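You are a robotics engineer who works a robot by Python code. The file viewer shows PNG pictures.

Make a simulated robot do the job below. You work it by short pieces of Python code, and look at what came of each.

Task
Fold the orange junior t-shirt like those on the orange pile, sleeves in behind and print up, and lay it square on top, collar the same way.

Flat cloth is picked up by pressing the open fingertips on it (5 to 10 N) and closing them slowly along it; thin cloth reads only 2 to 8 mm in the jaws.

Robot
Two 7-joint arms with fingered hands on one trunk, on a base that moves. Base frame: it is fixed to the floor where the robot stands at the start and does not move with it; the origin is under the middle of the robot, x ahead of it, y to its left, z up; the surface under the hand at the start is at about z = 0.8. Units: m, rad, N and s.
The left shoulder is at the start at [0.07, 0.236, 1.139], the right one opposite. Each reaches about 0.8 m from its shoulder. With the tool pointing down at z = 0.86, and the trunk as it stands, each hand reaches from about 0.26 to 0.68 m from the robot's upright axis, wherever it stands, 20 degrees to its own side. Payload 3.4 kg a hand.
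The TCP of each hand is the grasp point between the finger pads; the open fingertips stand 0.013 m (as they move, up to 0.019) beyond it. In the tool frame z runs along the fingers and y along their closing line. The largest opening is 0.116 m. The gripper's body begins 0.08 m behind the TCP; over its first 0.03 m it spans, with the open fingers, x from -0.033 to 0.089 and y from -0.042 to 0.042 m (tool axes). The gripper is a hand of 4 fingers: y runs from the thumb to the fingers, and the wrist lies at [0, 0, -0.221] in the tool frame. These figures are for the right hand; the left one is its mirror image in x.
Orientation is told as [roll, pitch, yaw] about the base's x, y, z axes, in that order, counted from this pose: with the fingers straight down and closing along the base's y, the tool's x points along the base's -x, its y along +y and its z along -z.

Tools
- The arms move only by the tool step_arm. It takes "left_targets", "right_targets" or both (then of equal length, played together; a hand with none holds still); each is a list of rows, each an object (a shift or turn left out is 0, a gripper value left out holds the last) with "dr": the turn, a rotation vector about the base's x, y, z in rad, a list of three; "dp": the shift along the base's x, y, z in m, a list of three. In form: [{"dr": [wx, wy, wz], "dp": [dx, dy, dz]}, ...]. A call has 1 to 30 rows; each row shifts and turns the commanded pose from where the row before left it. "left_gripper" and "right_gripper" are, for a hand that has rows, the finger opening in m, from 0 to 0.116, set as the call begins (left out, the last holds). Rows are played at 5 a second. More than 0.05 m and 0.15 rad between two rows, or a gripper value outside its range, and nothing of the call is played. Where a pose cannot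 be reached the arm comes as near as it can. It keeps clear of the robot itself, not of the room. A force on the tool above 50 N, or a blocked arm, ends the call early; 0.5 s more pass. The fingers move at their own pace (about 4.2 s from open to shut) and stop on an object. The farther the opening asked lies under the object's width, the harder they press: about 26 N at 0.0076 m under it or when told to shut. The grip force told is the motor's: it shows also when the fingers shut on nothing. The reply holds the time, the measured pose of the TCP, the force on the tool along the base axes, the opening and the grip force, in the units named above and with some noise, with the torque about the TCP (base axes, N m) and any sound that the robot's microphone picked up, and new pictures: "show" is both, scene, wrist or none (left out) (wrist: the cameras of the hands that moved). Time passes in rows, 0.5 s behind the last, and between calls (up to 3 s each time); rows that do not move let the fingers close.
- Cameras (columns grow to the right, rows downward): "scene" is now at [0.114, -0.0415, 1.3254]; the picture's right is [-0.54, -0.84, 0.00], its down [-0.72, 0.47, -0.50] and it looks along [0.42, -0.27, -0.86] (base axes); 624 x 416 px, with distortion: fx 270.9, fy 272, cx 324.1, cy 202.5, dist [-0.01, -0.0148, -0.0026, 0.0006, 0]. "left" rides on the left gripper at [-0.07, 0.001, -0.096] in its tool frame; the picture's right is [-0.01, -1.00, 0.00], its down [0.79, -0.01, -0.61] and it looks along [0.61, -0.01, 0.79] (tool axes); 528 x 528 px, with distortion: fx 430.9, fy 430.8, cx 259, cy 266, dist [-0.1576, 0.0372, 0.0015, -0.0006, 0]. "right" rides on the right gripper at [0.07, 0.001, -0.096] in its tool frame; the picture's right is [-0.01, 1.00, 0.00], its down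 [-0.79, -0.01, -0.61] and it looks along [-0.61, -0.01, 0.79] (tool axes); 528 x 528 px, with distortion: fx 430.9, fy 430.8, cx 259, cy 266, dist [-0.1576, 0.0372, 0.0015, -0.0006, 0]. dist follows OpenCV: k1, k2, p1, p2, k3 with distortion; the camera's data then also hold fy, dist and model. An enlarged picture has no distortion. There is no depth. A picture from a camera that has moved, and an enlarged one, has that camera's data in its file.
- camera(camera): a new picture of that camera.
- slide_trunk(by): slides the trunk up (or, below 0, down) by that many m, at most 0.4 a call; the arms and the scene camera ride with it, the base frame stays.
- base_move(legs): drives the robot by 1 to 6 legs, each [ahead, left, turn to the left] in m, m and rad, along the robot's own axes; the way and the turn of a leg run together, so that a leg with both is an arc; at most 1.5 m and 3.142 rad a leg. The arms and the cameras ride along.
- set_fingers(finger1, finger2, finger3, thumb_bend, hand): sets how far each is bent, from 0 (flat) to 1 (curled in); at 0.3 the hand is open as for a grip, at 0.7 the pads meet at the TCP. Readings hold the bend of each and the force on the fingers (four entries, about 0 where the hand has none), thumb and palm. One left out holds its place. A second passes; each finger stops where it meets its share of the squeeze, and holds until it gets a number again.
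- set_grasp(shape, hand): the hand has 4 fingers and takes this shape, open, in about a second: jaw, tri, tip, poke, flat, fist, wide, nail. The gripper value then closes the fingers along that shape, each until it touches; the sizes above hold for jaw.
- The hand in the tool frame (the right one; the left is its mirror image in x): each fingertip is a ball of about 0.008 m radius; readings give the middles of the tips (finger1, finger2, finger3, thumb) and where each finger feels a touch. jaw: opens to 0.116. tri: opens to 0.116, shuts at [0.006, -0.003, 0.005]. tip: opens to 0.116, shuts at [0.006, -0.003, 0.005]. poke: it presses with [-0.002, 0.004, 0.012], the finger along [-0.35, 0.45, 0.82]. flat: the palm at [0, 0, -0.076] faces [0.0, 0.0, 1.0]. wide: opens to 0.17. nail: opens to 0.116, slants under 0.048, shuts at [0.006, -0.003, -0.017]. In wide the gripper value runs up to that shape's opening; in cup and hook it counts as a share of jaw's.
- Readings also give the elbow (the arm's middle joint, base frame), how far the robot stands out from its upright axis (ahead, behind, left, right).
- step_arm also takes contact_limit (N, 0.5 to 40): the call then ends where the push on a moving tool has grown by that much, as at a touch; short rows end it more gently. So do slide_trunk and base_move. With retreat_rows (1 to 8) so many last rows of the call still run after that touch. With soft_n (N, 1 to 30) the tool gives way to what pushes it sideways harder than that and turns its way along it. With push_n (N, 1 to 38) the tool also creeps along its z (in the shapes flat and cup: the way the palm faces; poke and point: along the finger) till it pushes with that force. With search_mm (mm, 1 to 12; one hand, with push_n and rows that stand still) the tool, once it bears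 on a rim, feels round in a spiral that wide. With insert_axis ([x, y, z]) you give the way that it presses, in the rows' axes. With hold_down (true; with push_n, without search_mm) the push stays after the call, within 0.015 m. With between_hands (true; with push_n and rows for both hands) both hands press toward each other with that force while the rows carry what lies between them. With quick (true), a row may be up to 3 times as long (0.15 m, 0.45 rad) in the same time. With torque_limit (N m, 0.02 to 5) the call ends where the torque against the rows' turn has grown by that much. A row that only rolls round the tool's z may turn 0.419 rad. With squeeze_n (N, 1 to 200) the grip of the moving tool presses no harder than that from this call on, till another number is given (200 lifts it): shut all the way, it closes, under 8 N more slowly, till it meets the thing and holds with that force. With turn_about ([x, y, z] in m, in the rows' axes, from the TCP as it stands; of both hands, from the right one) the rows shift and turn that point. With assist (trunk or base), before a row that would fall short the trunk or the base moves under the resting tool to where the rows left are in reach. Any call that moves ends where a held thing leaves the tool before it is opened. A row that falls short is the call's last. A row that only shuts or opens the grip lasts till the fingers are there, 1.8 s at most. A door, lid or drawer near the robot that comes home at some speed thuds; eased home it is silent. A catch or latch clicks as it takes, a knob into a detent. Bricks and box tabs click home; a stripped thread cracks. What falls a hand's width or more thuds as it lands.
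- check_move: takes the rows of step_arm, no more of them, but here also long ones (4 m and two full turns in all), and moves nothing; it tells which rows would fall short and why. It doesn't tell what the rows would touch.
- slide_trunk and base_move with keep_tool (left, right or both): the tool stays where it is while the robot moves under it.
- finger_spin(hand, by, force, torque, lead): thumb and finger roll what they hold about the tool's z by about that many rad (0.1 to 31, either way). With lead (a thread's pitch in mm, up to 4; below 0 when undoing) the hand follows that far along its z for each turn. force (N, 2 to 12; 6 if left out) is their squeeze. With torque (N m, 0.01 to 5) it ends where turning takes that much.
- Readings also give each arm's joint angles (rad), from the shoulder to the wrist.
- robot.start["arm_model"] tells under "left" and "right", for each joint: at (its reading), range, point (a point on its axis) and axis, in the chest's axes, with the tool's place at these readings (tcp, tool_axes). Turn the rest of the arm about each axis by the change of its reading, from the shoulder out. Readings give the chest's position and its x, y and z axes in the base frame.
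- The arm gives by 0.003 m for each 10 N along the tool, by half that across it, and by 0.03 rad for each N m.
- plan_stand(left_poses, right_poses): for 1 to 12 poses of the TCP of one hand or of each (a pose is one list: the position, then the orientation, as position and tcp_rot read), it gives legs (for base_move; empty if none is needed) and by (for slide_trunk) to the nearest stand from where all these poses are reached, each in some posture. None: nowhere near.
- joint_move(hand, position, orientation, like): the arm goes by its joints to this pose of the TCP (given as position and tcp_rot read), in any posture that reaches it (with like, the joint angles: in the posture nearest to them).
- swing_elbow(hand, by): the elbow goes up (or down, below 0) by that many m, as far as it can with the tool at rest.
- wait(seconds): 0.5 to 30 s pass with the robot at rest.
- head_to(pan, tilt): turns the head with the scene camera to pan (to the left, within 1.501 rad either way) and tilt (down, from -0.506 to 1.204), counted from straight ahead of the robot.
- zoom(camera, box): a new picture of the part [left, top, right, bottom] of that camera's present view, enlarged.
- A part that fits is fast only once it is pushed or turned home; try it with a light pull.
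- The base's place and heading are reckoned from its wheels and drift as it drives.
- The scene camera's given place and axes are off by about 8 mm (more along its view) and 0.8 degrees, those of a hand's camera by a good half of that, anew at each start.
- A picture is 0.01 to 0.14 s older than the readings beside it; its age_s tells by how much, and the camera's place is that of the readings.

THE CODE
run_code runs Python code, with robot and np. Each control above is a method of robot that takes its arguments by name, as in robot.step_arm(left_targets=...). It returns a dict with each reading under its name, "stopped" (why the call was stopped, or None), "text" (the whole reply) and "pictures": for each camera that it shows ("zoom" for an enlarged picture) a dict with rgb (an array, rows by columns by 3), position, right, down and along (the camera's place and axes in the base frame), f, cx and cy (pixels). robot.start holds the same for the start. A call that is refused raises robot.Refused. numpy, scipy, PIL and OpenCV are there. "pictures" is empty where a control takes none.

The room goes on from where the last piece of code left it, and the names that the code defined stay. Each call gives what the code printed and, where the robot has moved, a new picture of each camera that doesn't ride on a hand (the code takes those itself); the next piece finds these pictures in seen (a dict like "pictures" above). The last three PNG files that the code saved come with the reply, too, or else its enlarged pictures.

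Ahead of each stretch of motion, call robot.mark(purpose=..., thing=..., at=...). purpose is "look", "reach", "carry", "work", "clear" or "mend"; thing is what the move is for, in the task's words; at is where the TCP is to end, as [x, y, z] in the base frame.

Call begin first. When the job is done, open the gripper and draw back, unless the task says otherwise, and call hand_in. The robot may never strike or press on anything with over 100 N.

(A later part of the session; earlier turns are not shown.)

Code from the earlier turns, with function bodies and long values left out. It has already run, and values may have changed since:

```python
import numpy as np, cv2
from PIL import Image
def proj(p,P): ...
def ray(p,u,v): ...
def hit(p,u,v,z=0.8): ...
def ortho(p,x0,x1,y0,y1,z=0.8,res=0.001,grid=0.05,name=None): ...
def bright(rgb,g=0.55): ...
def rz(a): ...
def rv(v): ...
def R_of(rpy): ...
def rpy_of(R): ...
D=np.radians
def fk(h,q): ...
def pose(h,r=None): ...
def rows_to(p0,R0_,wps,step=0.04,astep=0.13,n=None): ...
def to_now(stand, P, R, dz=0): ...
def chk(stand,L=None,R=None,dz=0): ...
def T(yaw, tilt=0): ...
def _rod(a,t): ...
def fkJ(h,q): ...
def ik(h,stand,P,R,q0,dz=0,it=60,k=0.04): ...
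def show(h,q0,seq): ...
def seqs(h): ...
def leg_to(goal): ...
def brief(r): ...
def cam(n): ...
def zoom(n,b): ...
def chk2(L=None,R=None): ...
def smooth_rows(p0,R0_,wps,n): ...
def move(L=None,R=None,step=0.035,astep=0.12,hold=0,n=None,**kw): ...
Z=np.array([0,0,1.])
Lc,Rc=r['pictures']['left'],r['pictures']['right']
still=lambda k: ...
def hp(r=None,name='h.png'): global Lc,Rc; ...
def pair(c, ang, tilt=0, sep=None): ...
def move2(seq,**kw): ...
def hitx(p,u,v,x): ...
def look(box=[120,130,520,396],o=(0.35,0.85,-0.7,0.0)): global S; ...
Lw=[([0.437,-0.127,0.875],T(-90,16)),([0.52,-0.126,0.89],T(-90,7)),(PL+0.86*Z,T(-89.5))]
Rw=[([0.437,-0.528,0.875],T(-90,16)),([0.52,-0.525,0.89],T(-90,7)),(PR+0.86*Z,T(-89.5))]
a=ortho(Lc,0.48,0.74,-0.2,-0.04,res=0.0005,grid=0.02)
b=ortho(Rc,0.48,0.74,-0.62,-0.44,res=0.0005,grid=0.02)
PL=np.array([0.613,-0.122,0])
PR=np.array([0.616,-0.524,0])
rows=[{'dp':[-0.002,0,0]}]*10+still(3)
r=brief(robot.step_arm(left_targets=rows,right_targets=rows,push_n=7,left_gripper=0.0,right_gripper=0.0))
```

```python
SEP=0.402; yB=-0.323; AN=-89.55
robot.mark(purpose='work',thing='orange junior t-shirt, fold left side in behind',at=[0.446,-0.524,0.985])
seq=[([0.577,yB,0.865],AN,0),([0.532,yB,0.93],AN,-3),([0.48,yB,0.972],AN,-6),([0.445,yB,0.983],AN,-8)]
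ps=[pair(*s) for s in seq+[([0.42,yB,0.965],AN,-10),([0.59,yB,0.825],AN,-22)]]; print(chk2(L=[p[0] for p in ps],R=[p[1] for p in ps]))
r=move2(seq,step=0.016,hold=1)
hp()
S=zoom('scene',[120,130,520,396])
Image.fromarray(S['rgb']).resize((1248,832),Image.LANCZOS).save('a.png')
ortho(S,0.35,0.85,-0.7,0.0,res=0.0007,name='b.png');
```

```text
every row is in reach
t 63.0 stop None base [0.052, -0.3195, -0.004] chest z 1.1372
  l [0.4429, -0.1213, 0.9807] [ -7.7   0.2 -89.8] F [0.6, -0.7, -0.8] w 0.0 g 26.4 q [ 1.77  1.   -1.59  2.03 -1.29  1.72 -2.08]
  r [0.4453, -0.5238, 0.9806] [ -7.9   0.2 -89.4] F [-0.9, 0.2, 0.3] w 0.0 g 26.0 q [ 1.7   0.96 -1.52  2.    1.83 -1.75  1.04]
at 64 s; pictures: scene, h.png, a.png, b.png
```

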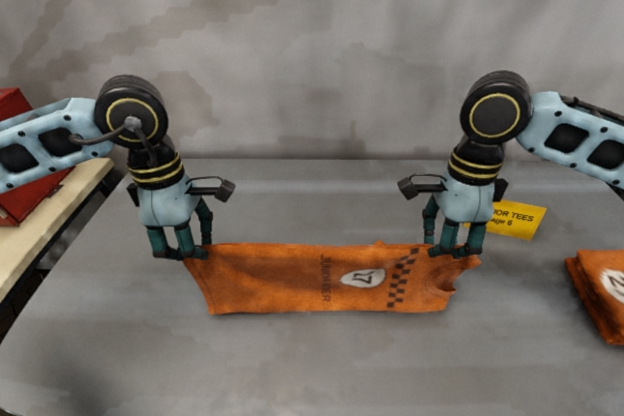

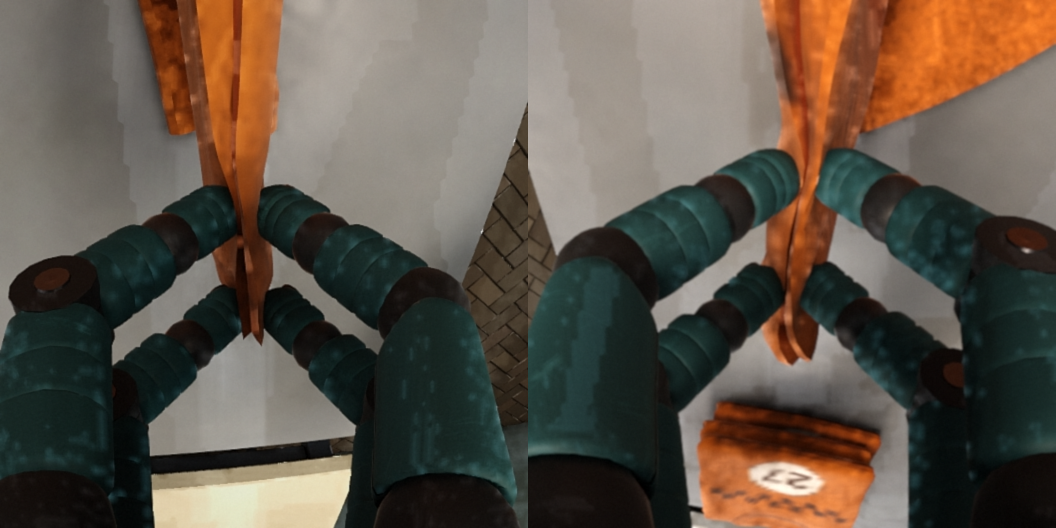

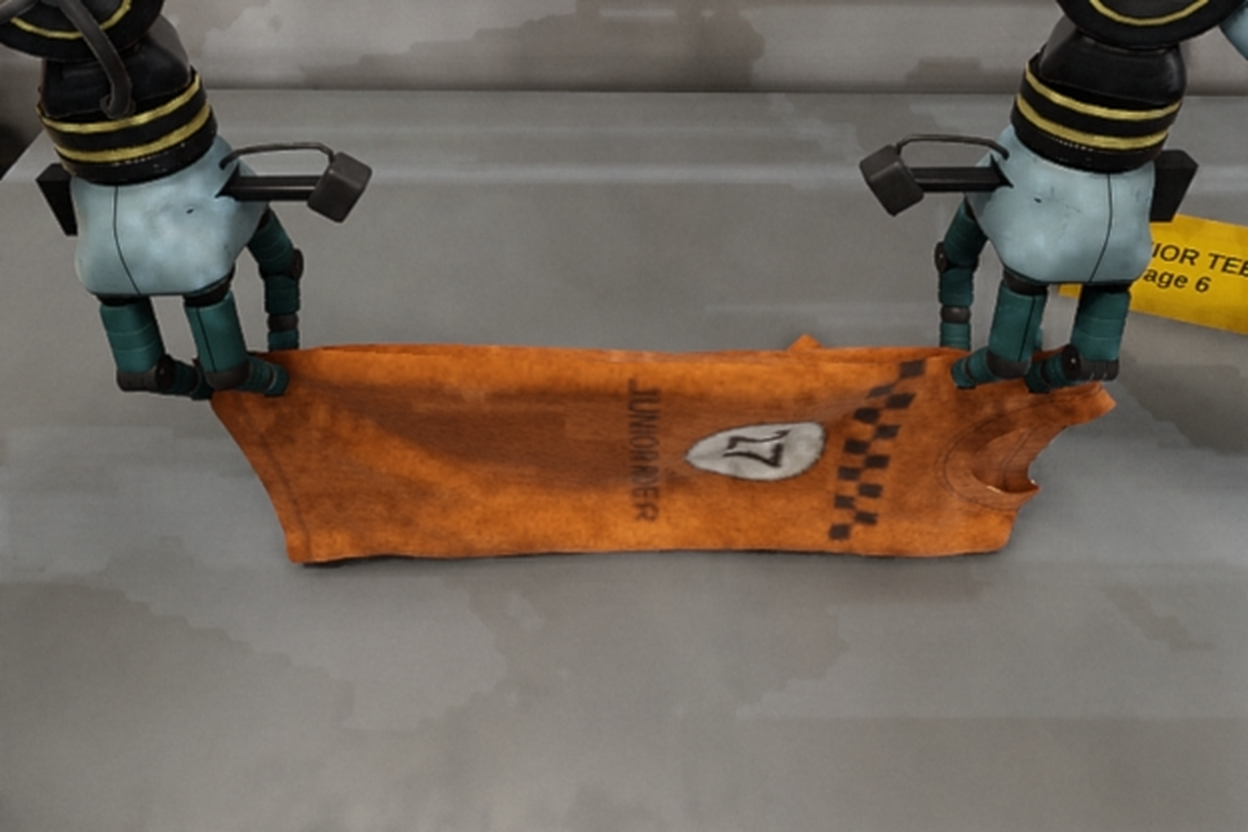

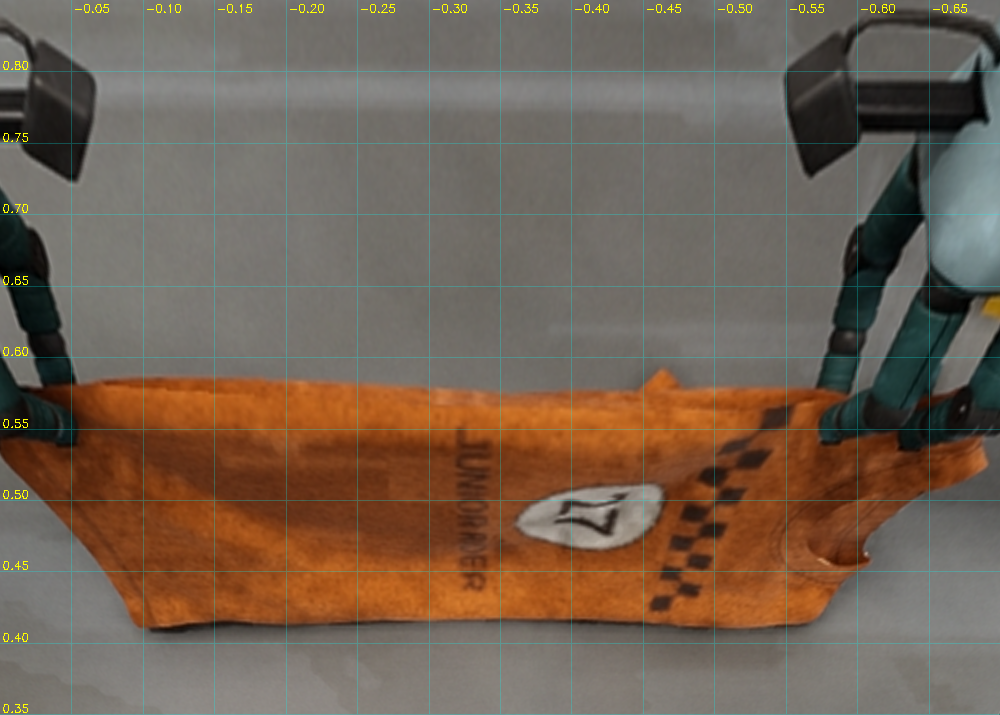

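```python
ps=pair([0.445,yB,0.981],AN,-8); cmd={'left':ps[0],'right':ps[1]}
robot.mark(purpose='work',thing='orange junior t-shirt, fold left side in behind',at=[0.578,-0.524,0.83])
seq=[([0.445,yB,0.966],AN,-10),([0.50,yB,0.905],AN,-17),([0.545,yB,0.857],AN,-22),([0.575,yB,0.831],AN,-24)]
ps=[pair(*s) for s in seq]; print(chk2(L=[p[0] for p in ps],R=[p[1] for p in ps]))
r=move2(seq,step=0.014); cmd={}
look()
```

```text
every row is in reach
t 68.3 stop None base [0.052, -0.3195, -0.004] chest z 1.1406
  l [0.5737, -0.1216, 0.8301] [-23.9   0.  -89.7] F [-0.1, -1.0, -0.2] w 0.0003 g 25.7 q [ 1.44  0.4  -1.7   0.88 -1.35  1.71 -2.66]
  r [0.5764, -0.5242, 0.8302] [-24.1   0.2 -89.5] F [-1.4, 0.2, 0.6] w 0.0 g 26.3 q [ 1.41  0.34 -1.65  0.79  1.73 -1.75  0.44]
at 68 s; pictures: scene, h.png, a.png, b.png
```

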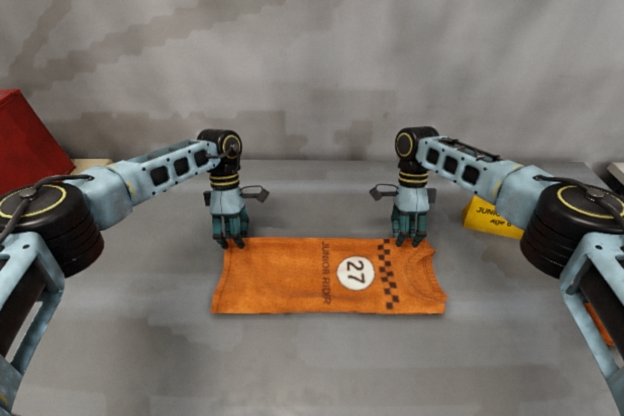

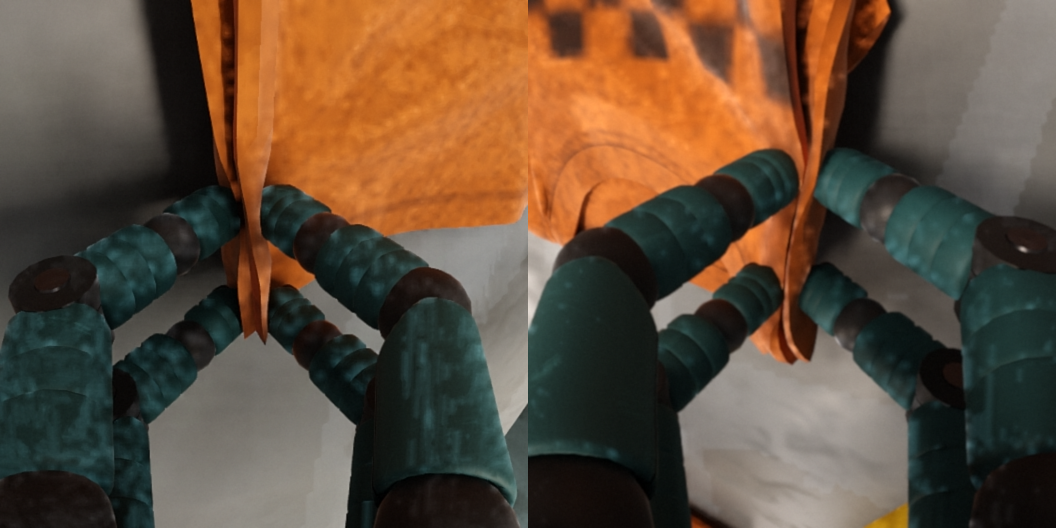

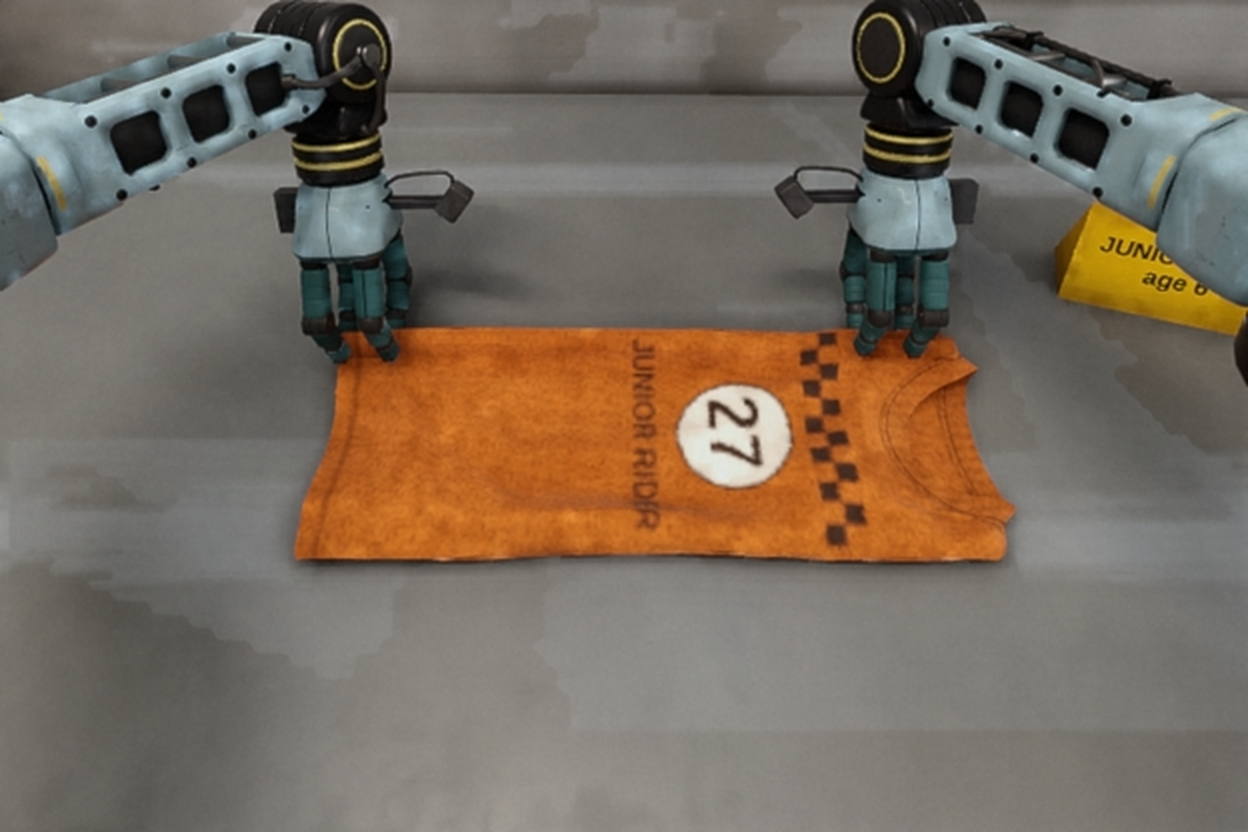

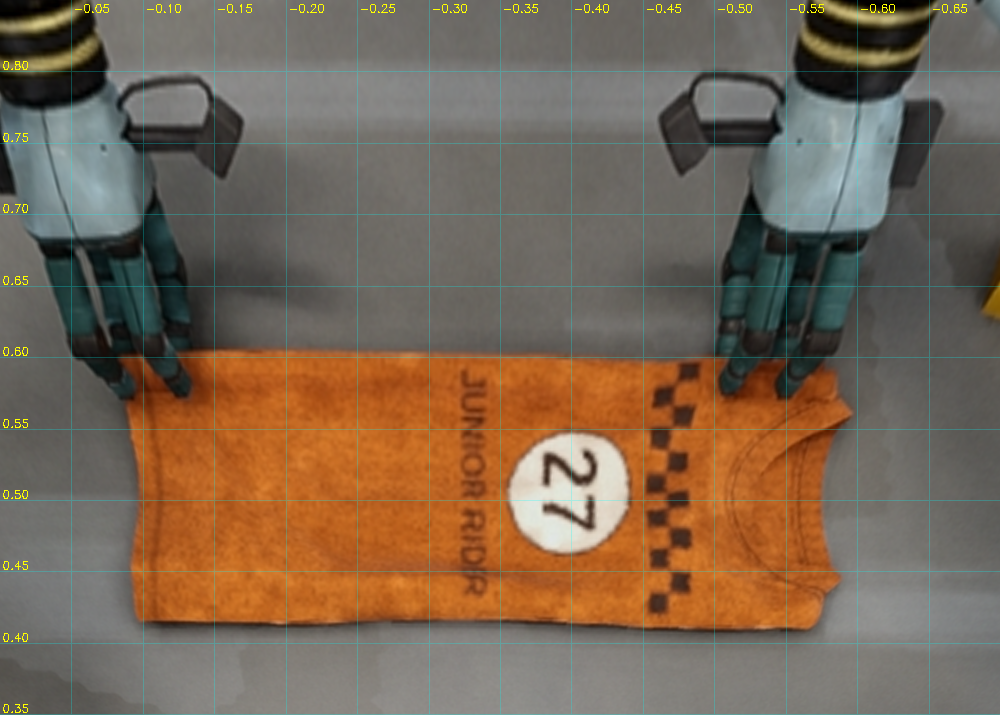

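```python
ps=pair([0.575,yB,0.831],AN,-24); cmd={'left':ps[0],'right':ps[1]}
r=move2([([0.584,yB,0.829],AN,-23)],n=[2]); cmd={}
robot.mark(purpose='clear',thing='orange junior t-shirt',at=[0.596,-0.524,0.833])
r=move2([([0.595,yB,0.833],AN,-20)],n=[7],left_gripper=0.05,right_gripper=0.05)
look()
```

```text
t 69.6 stop None base [0.052, -0.3195, -0.004] chest z 1.1406
  l [0.5825, -0.1219, 0.8278] [-23.4  -0.1 -89.7] F [0.0, -0.8, -0.5] w 0.0003 g 25.6 q [ 1.43  0.36 -1.7   0.8  -1.36  1.71 -2.7 ]
  r [0.5856, -0.5235, 0.8279] [-23.6   0.2 -89.4] F [-1.4, 0.3, 0.7] w 0.0 g 25.8 q [ 1.41  0.29 -1.65  0.7   1.72 -1.74  0.39]
t 71.6 stop None base [0.052, -0.3195, -0.004] chest z 1.1406
  l [0.5934, -0.1217, 0.8331] [-19.9   0.  -89.3] F [0.1, -0.3, -0.3] w 0.0505 g 0.1 q [ 1.45  0.39 -1.7   0.84 -1.38  1.67 -2.67]
  r [0.5968, -0.5245, 0.833] [-19.6  -0.2 -89.7] F [-1.5, 0.3, -0.1] w 0.0512 g 0.1 q [ 1.42  0.33 -1.64  0.77  1.7  -1.7   0.43]
at 72 s; pictures: scene, h.png, a.png, b.png
```

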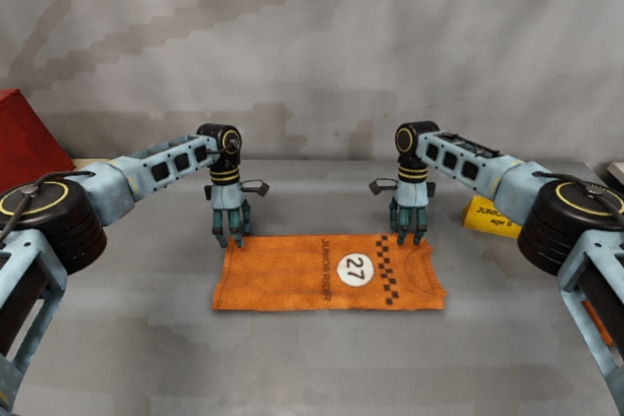

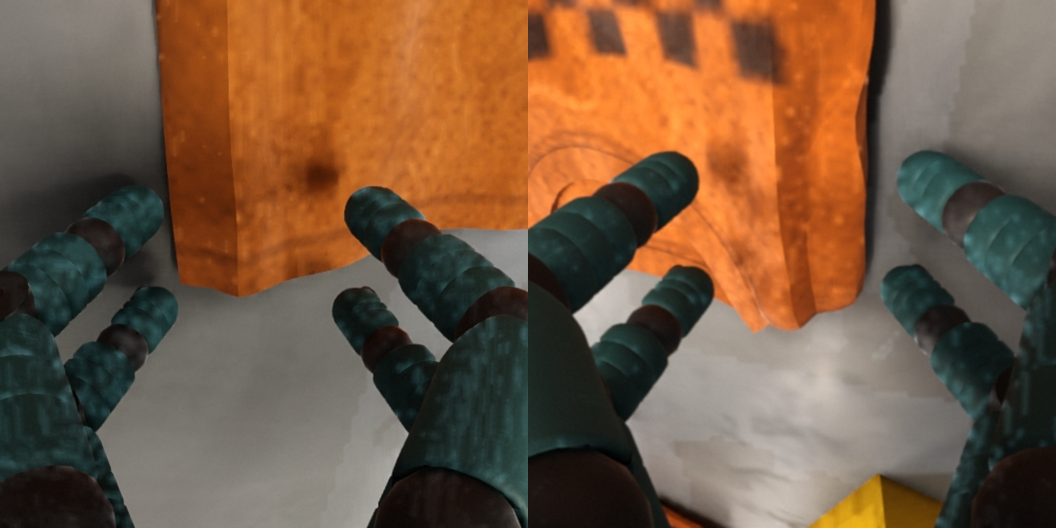

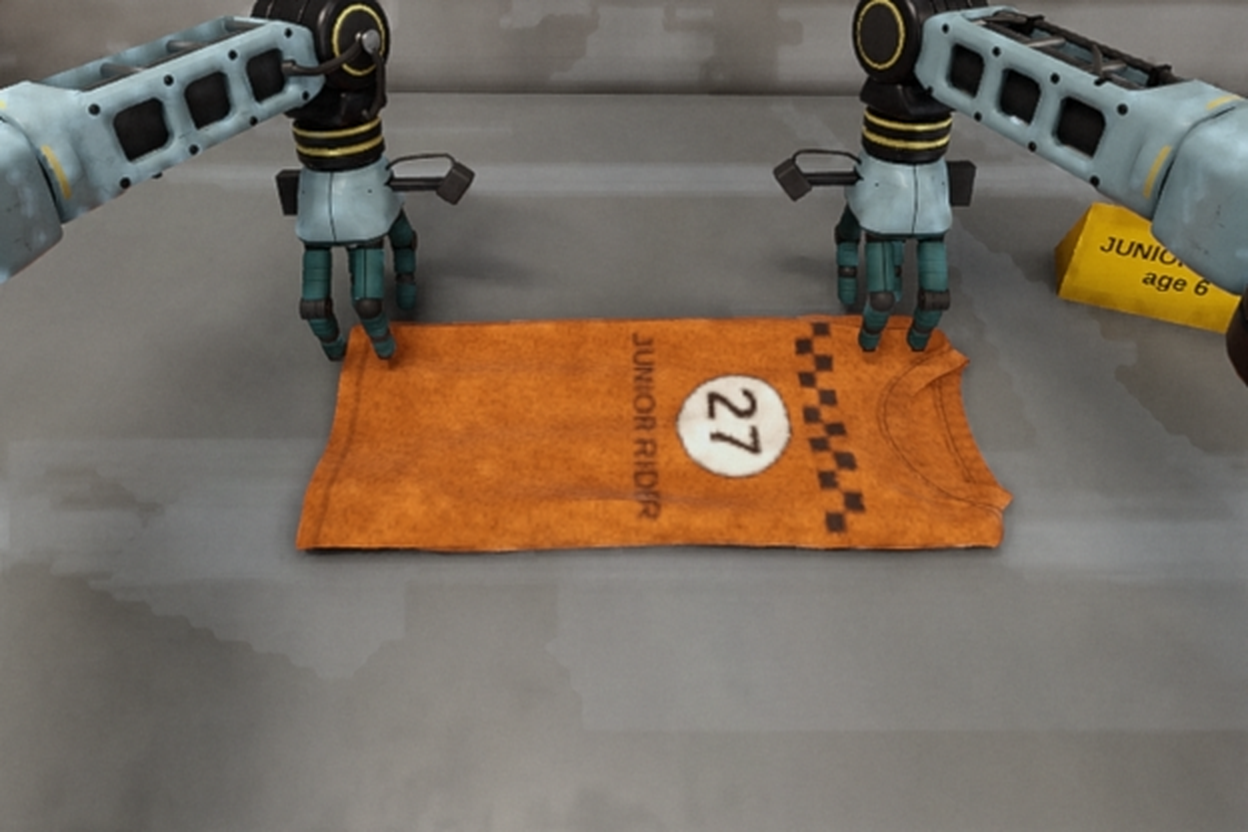

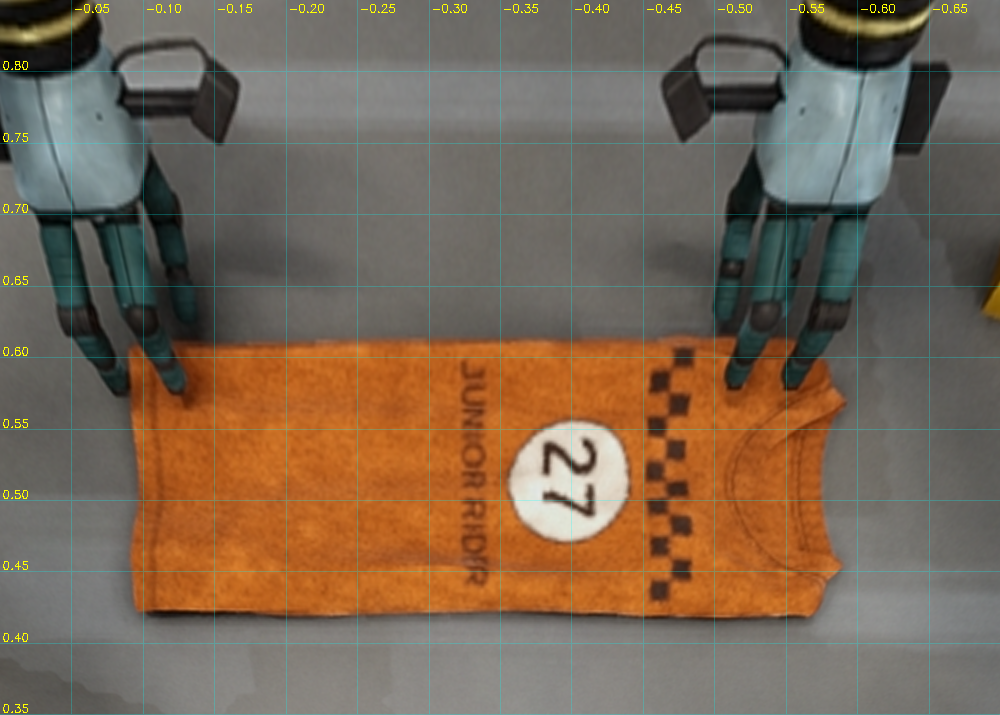

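```python
qLn=np.array(r['left_joint angles']); qRn=np.array(r['right_joint angles'])
def pair3(c,yaw,tilt,sep=0.132):
    u=np.array([np.cos(D(yaw)),np.sin(D(yaw)),0]); c=np.array(c,float)
    return (c+sep/2*u,T(yaw,tilt)),(c-sep/2*u,T(yaw,tilt))
ps=[pair3([0.516,-0.335,0.87],0,0),pair3([0.516,-0.335,0.815],0,0),pair3([0.50,-0.45,1.1],0,-15)]
print(chk2(L=[([0.595,-0.125,0.88],T(-85,-12))]+[p[0] for p in ps],R=[([0.598,-0.52,0.88],T(-85,-12))]+[p[1] for p in ps]))
res=[]
for bx in(0.03,0.07,0.11):
  for by in(-0.70,-0.76,-0.82):
    for bh in(-15,-25,-35,-45):
      for dz in (0,0.08):
        stn=(bx,by,D(bh)); mm=9; 
        for h,i,q in(('left',0,[1.96,0.5,-1.61,1.45,-1.25,1.32,0.02]),('right',1,[2.29,0.19,-1.84,1.61,1.93,-1.73,-0.91])):
            for c,tl in(([0.415,-1.09,1.10],-25),([0.435,-0.885,0.875],-25)):
                q,e,m,pt=ik(h,stn,*pair3(c,-5,tl)[i],q,dz,it=30); mm=min(mm,m.min()-e*20)
        res.append((round(mm,2),bx,by,bh,dz))
print(sorted(res,reverse=True)[:25])
```

```text
every row is in reach
[(np.float64(0.29), 0.11, -0.7, -35, 0.08), (np.float64(0.25), 0.07, -0.7, -35, 0.08), (np.float64(0.25), 0.07, -0.7, -35, 0), (np.float64(0.24), 0.07, -0.76, -25, 0.08), (np.float64(0.23), 0.11, -0.7, -35, 0), (np.float64(0.23), 0.11, -0.76, -25, 0.08), (np.float64(0.22), 0.11, -0.7, -25, 0.08), (np.float64(0.22), 0.07, -0.82, -15, 0.08), (np.float64(0.22), 0.03, -0.76, -25, 0), (np.float64(0.21), 0.03, -0.76, -25, 0.08), (np.float64(0.21), 0.03, -0.82, -15, 0.08), (np.float64(0.2), 0.07, -0.7, -25, 0.08), (np.float64(0.2), 0.07, -0.76, -25, 0), (np.float64(0.2), 0.03, -0.7, -35, 0.08), (np.float64(0.2), 0.03, -0.7, -35, 0), (np.float64(0.18), 0.07, -0.76, -15, 0.08), (np.float64(0.17), 0.11, -0.76, -25, 0), (np.float64(0.17), 0.03, -0.82, -15, 0), (np.float64(0.15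), 0.11, -0.7, -45, 0.08), (np.float64(0.15), 0.11, -0.7, -45, 0), (np.float64(0.15), 0.07, -0.82, -15, 0), (np.float64(0.13), 0.11, -0.82, -15, 0), (np.float64(0.12), 0.11, -0.7, -25, 0), (np.float64(0.12), 0.11, -0.76, -35, 0.08), (np.float64(0.12), 0.11, -0.76, -35, 0)]
at 72 s; pictures: scene
```

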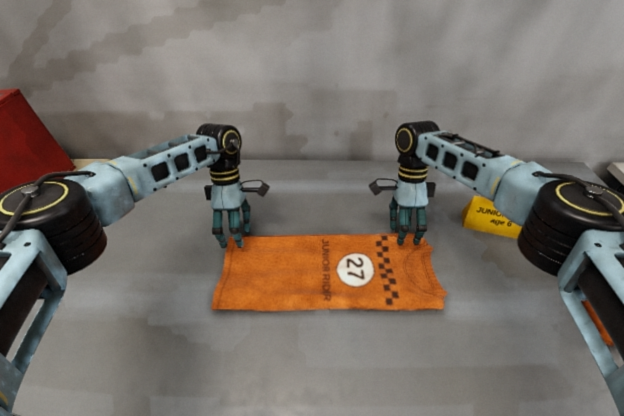

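```python
Lw=[([0.597,-0.125,0.875],T(-85,-14)),([0.595,-0.22,0.90],T(-40,-6)),([0.584,-0.335,0.87],T(0))]
Rw=[([0.598,-0.522,0.875],T(-85,-14)),([0.50,-0.44,0.90],T(-40,-6)),([0.450,-0.335,0.87],T(0))]
print(chk2(L=Lw,R=Rw))
robot.mark(purpose='reach',thing='orange junior t-shirt, half line',at=[0.45,-0.335,0.82])
r=move(L=Lw,R=Rw,step=0.028,astep=0.13,left_gripper=0.07,right_gripper=0.07)
look()
a=ortho(Lc,0.38,0.66,-0.46,-0.22,res=0.0005,grid=0.02,z=0.806); b=ortho(Rc,0.38,0.66,-0.46,-0.22,res=0.0005,grid=0.02,z=0.806)
Image.fromarray(np.hstack([a,b])).save('b.png')
```

```text
every row is in reach
t 75.4 stop None base [0.052, -0.3195, -0.004] chest z 1.1377
  l [0.5832, -0.3353, 0.8705] [0.1 0.3 0.1] F [-0.1, 0.4, 0.1] w 0.0694 g 0.1 q [ 1.59  0.08 -1.76  1.1  -1.47  1.42 -0.55]
  r [0.4496, -0.3356, 0.8707] [ 0.1 -0.2 -0.2] F [0.0, -0.5, 0.0] w 0.0688 g 0.1 q [ 1.55  0.36 -1.68  1.83  1.51 -1.46 -0.1 ]
at 75 s; pictures: scene, h.png, a.png, b.png
```

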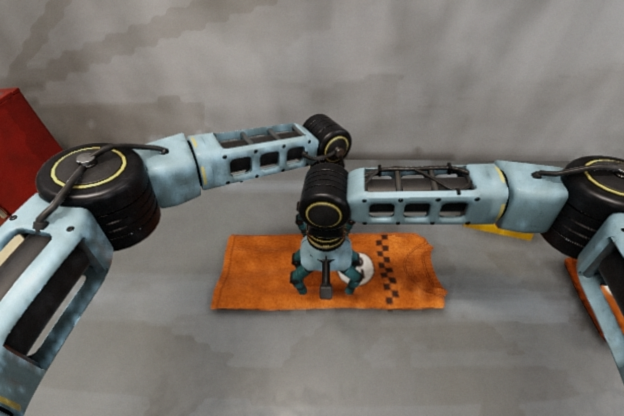

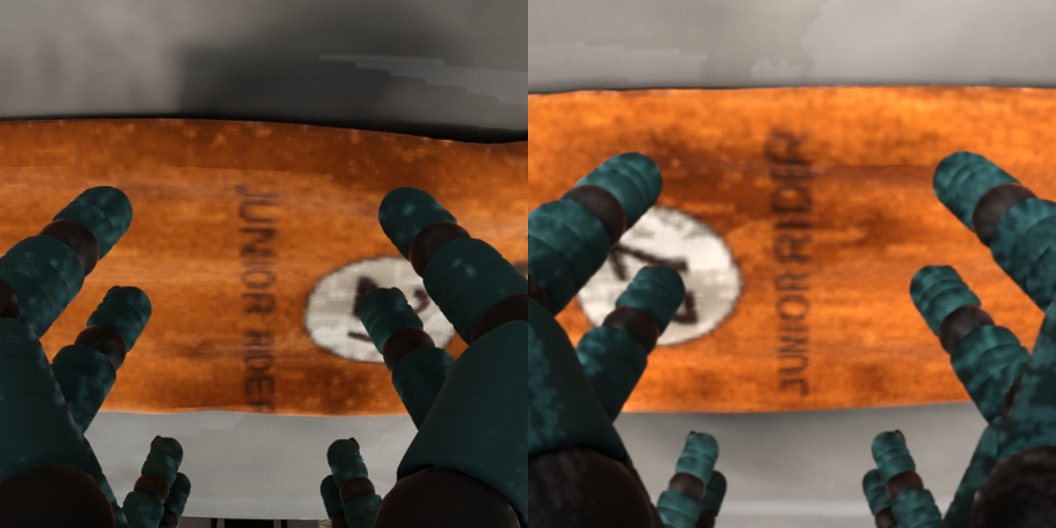

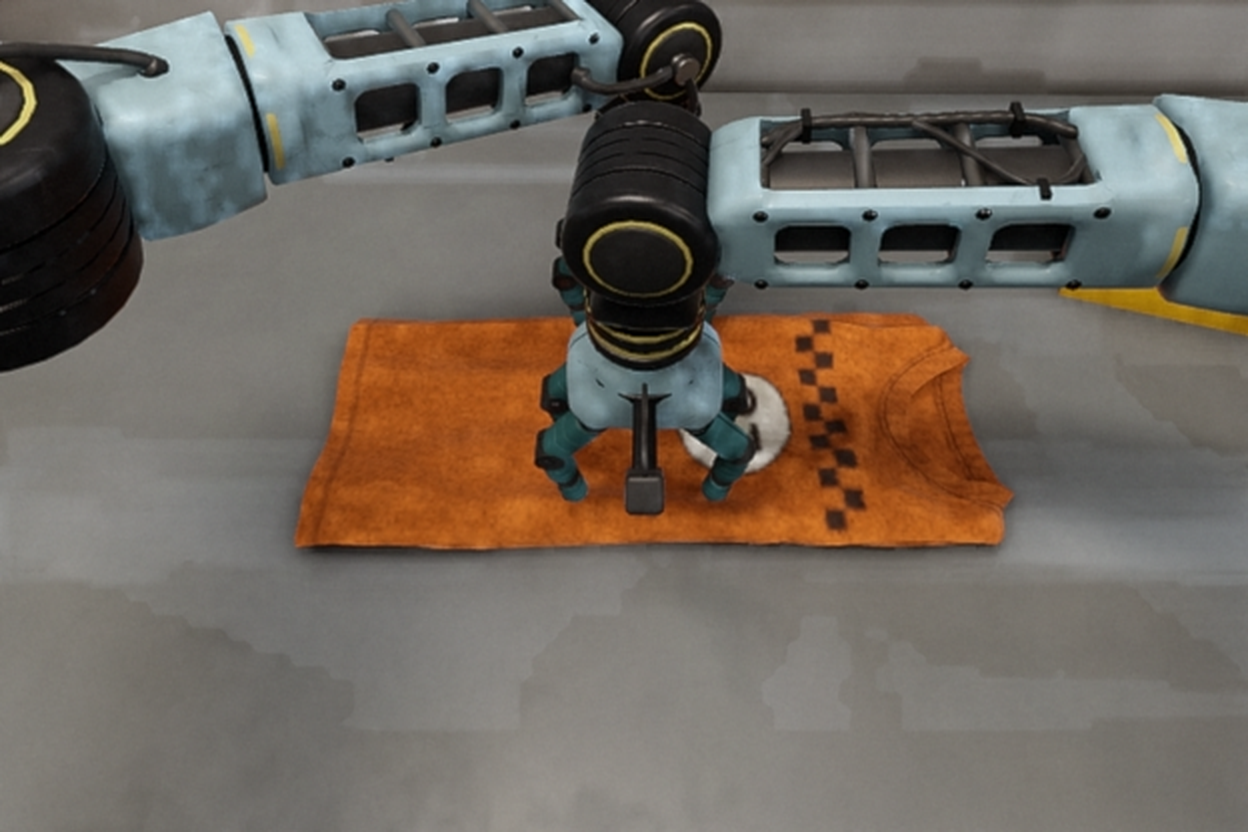

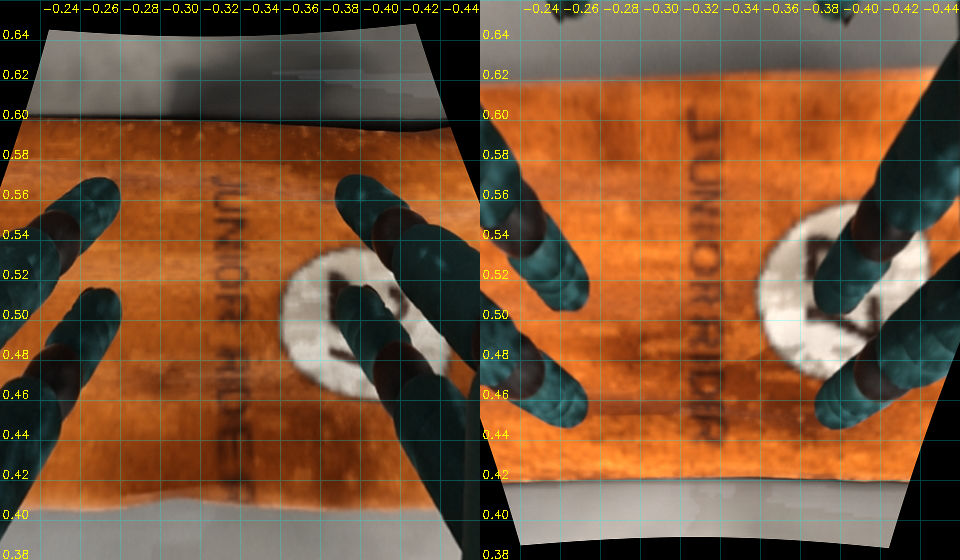

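```python
PL=np.array([0.577,-0.335,0]); PR=np.array([0.449,-0.335,0]); S3=0.128
ps=[pair3([0.513,-0.335,0.82],0,0,S3),pair3([0.50,-0.45,1.1],0,-15,S3)]
print(chk2(L=[p[0] for p in ps],R=[p[1] for p in ps]))
ps=[pair3([0.415,-1.09,1.10],-5,-25,S3),pair3([0.43,-0.95,0.94],-5,-25,S3),pair3([0.435,-0.875,0.875],-5,-25,S3)]
C=(0.07,-0.70,D(-35)); print(chk(C,L=[p[0] for p in ps],R=[p[1] for p in ps])[:300])
```

```text
every row is in reach
every row is in reach
left fingertips at the last pose, as now bent (base frame): [[0.507, -0.183, 0.853], [0.473, -0.201, 0.852], [0.512, -0.268, 0.888], [0.545, -0.25, 0.888]]
right fingertips at the last pose, as now bent (base frame): [[0.361, -0.264, 0.852], [0.394, -0.245, 0.852], [0.433, -0.3
at 75 s; pictures: scene
```

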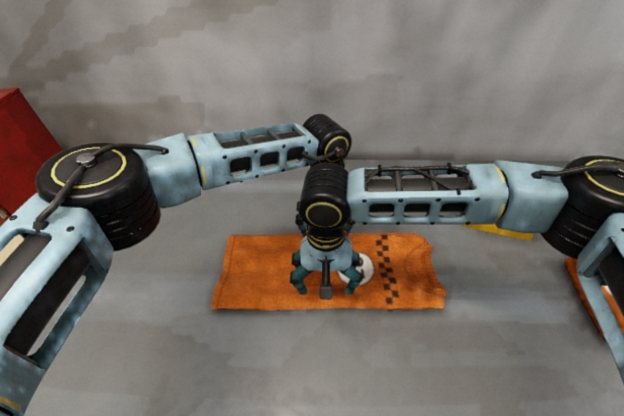

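```python
r=move(L=[(PL+0.838*Z,T(0)),(PL+0.823*Z,T(0))],R=[(PR+0.838*Z,T(0)),(PR+0.823*Z,T(0))],n=[2,2])
r=brief(robot.step_arm(left_targets=still(8),right_targets=still(8),push_n=8))
look()
```

```text
t 76.7 stop None base [0.052, -0.3195, -0.004] chest z 1.1385
  l [0.5772, -0.3354, 0.8223] [0.1 0.3 0. ] F [0.0, 0.0, 0.8] w 0.0694 g 0.0 q [ 1.52  0.07 -1.83  1.09 -1.49  1.32 -0.54]
  r [0.449, -0.3353, 0.8227] [-0.4  0.2  0.1] F [0.0, -0.1, 0.4] w 0.0688 g 0.0 q [ 1.46  0.34 -1.75  1.78  1.43 -1.39 -0.12]
t 78.9 stop None base [0.052, -0.3195, -0.004] chest z 1.1386
  l [0.5771, -0.3355, 0.8162] [0.1 0.2 0. ] F [0.0, -0.4, 7.1] w 0.0694 g 0.1 q [ 1.51  0.06 -1.83  1.08 -1.5   1.31 -0.55]
  r [0.4488, -0.3355, 0.816] [-0.1 -0.1  0.1] F [0.7, -1.2, 9.1] w 0.0707 g 0.1 q [ 1.45  0.34 -1.76  1.78  1.41 -1.38 -0.12]
at 79 s; pictures: scene, h.png, a.png, b.png
```

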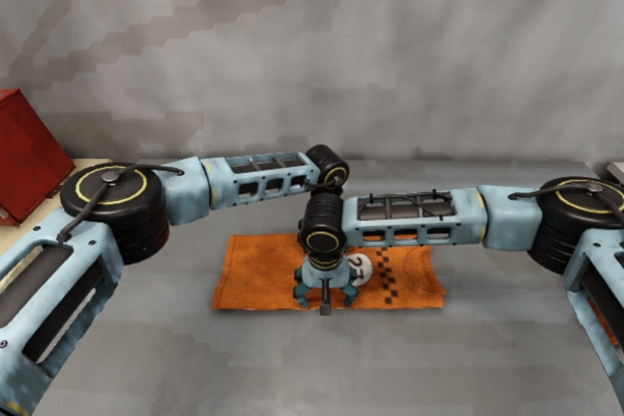

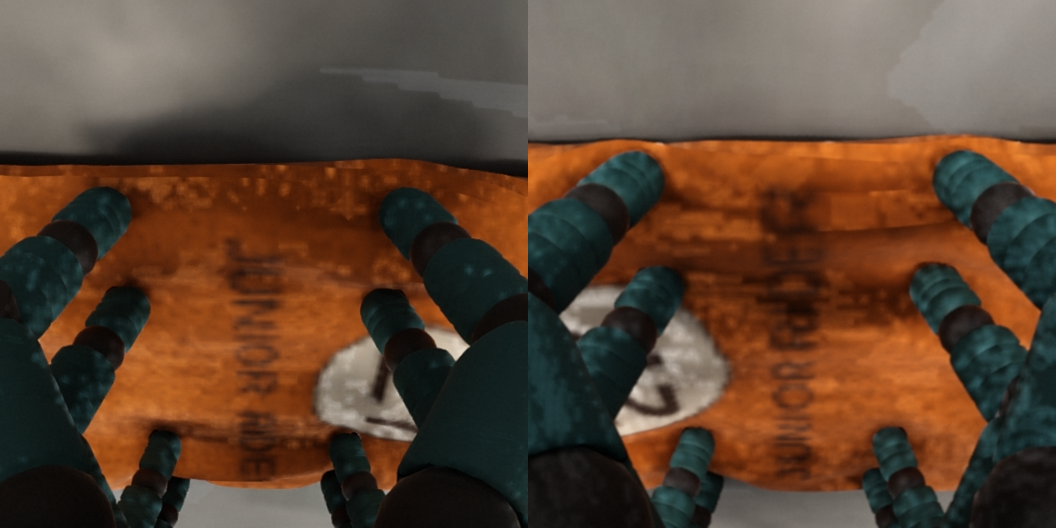

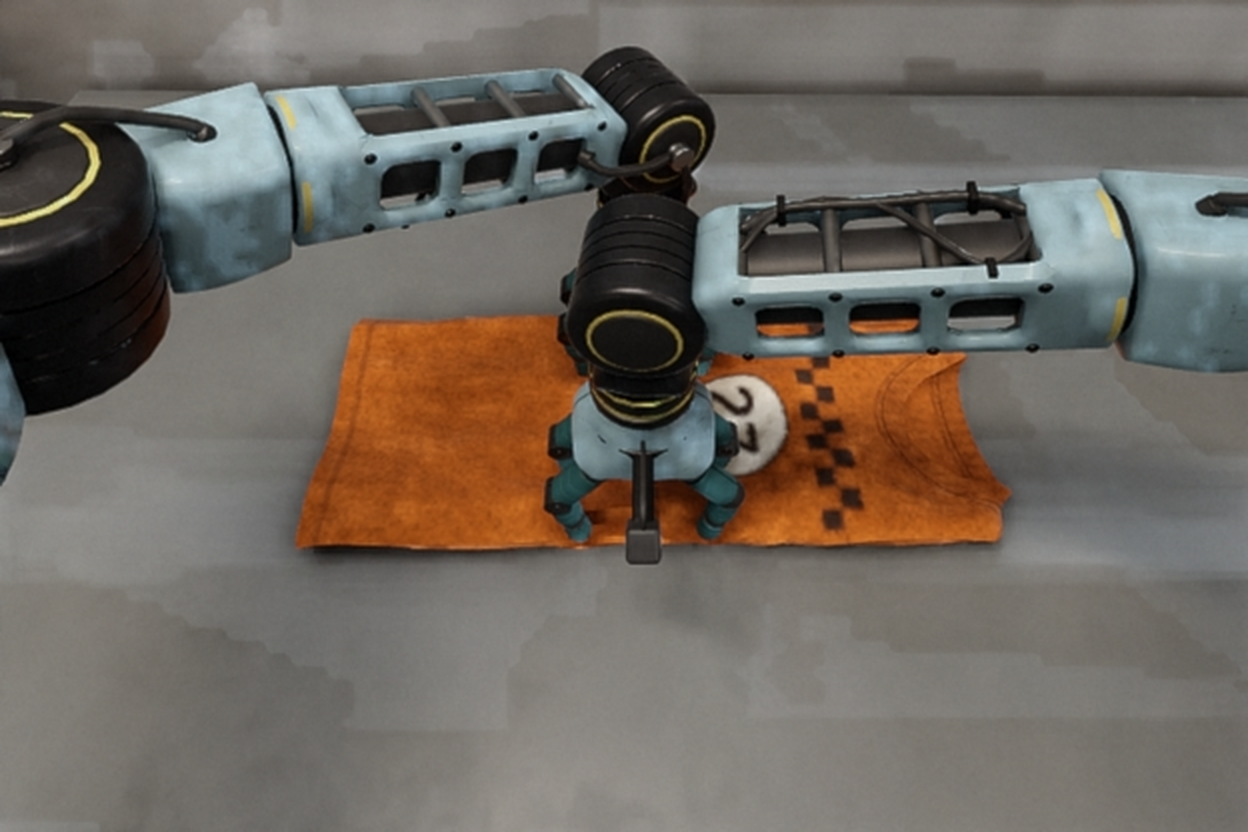

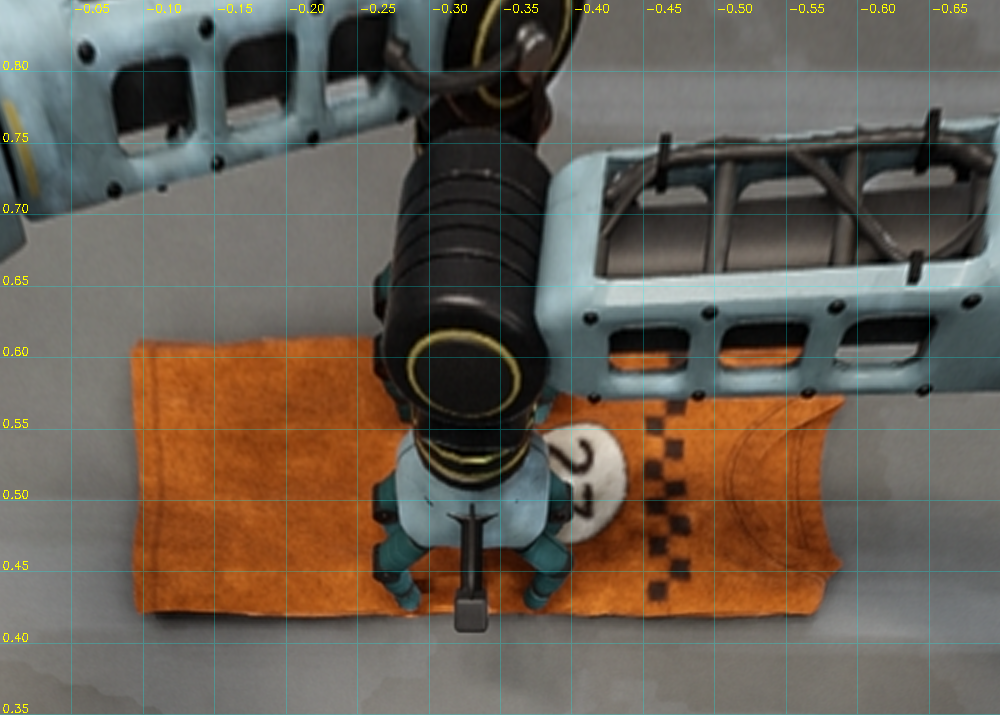

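```python
robot.mark(purpose='work',thing='orange junior t-shirt, pinch half line',at=[0.449,-0.359,0.816])
rows=[{'dp':[0,-0.002,0]}]*12+still(3)
r=brief(robot.step_arm(left_targets=rows,right_targets=rows,push_n=8,left_gripper=0.0,right_gripper=0.0))
print(r['left_fingertips'],r['right_fingertips'])
hp(); S=zoom('scene',[200,200,460,340]); Image.fromarray(S['rgb']).resize((1248,832),Image.LANCZOS).save('a.png')
```

```text
t 82.6 stop None base [0.052, -0.3195, -0.004] chest z 1.1385
  l [0.5764, -0.36, 0.8164] [0.1 0.2 0.1] F [0.3, -0.5, 8.0] w 0.0099 g 0.1 q [ 1.5  -0.03 -1.82  0.98 -1.49  1.32 -0.56]
  r [0.4485, -0.3588, 0.8158] [-0.1  0.2  0.1] F [1.3, 0.0, 7.1] w 0.004 g 25.7 q [ 1.45  0.42 -1.76  1.83  1.4  -1.38 -0.14]
[[-0.0193, 0.034, 0.004], [0.0188, 0.0375, 0.0039], [0.0182, -0.0046, 0.0043], [-0.0176, -0.0014, 0.0047]] [[0.0187, 0.0119, 0.0049], [-0.0188, 0.0129, -0.0004], [-0.0194, -0.0075, -0.0002], [0.0182, -0.0043, 0.005]]
at 83 s; pictures: scene, h.png, a.png
```

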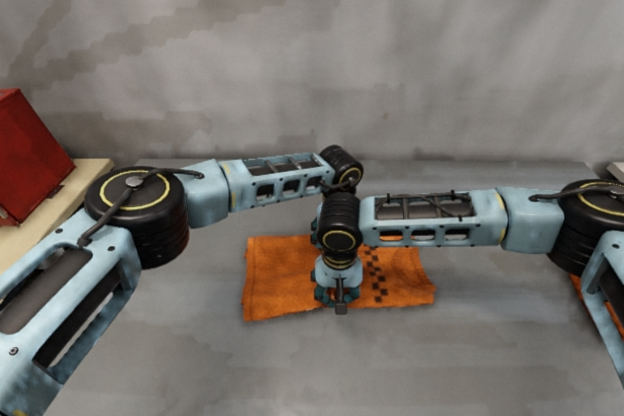

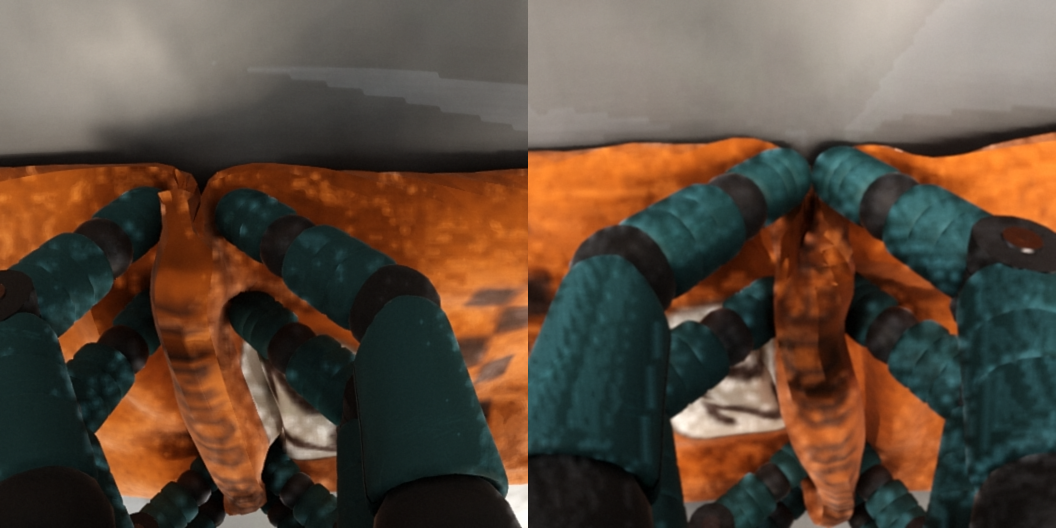

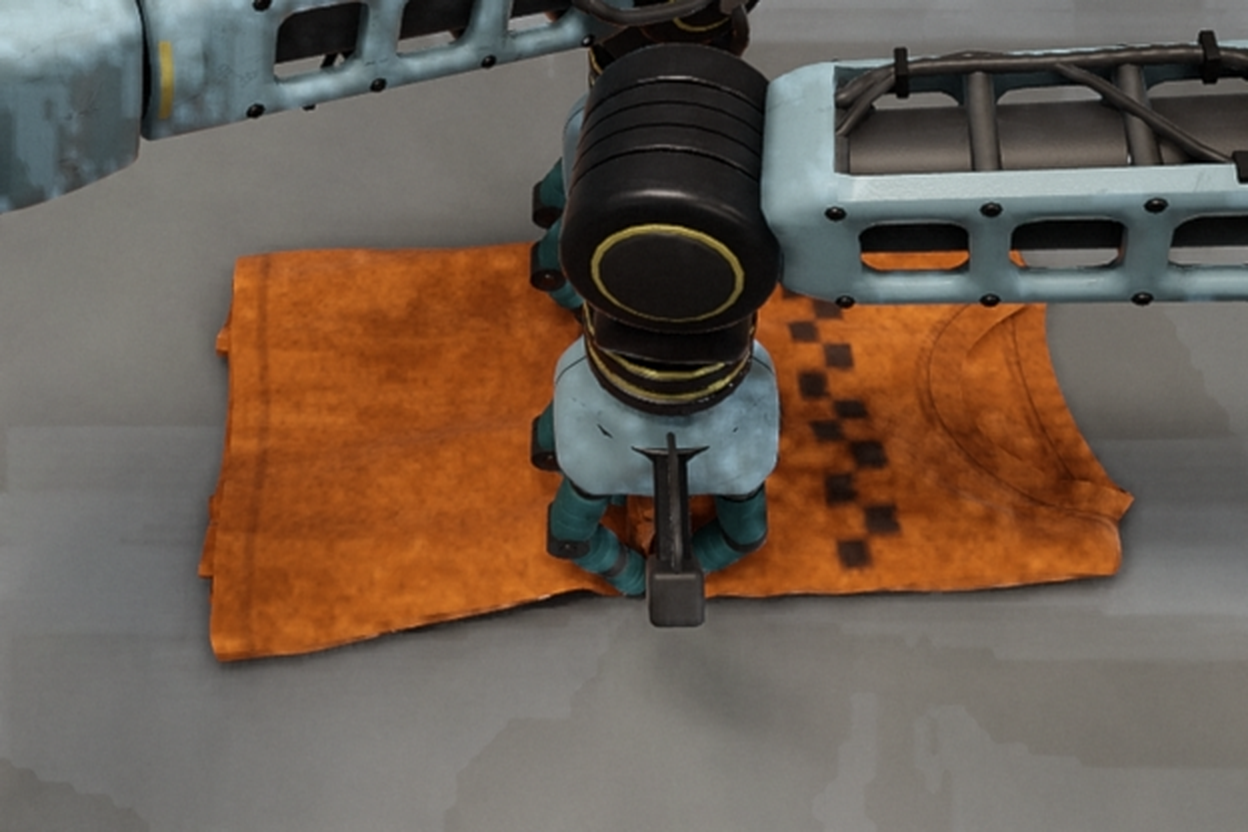

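```python
r=brief(robot.step_arm(left_targets=still(4),right_targets=still(4),push_n=6,left_gripper=0.0,right_gripper=0.0))
print(r['left_fingertips'],r['right_fingertips'])
hp(); S=zoom('scene',[200,200,460,340]); ortho(S,0.35,0.68,-0.62,-0.08,res=0.0005,name='b.png',grid=0.02,z=0.805);
```

```text
t 84.4 stop None base [0.052, -0.3195, -0.004] chest z 1.1385
  l [0.5764, -0.3588, 0.8151] [0.4 0.2 0.2] F [-0.4, 1.5, 5.8] w 0.0047 g 25.8 q [ 1.5  -0.03 -1.83  0.98 -1.49  1.32 -0.55]
  r [0.4484, -0.3586, 0.8166] [-0.1  0.2  0.1] F [1.3, 0.8, 5.8] w 0.0019 g 25.8 q [ 1.45  0.42 -1.76  1.84  1.4  -1.38 -0.14]
[[-0.0192, 0.0253, 0.0035], [0.0197, 0.0251, 0.0027], [0.0191, 0.0049, -0.0001], [-0.0176, 0.006, 0.0008]] [[0.0195, 0.0105, 0.0063], [-0.019, 0.0136, 0.0014], [-0.0194, -0.0075, -0.0002], [0.0181, -0.0052, 0.0058]]
at 84 s; pictures: scene, h.png, b.png
```

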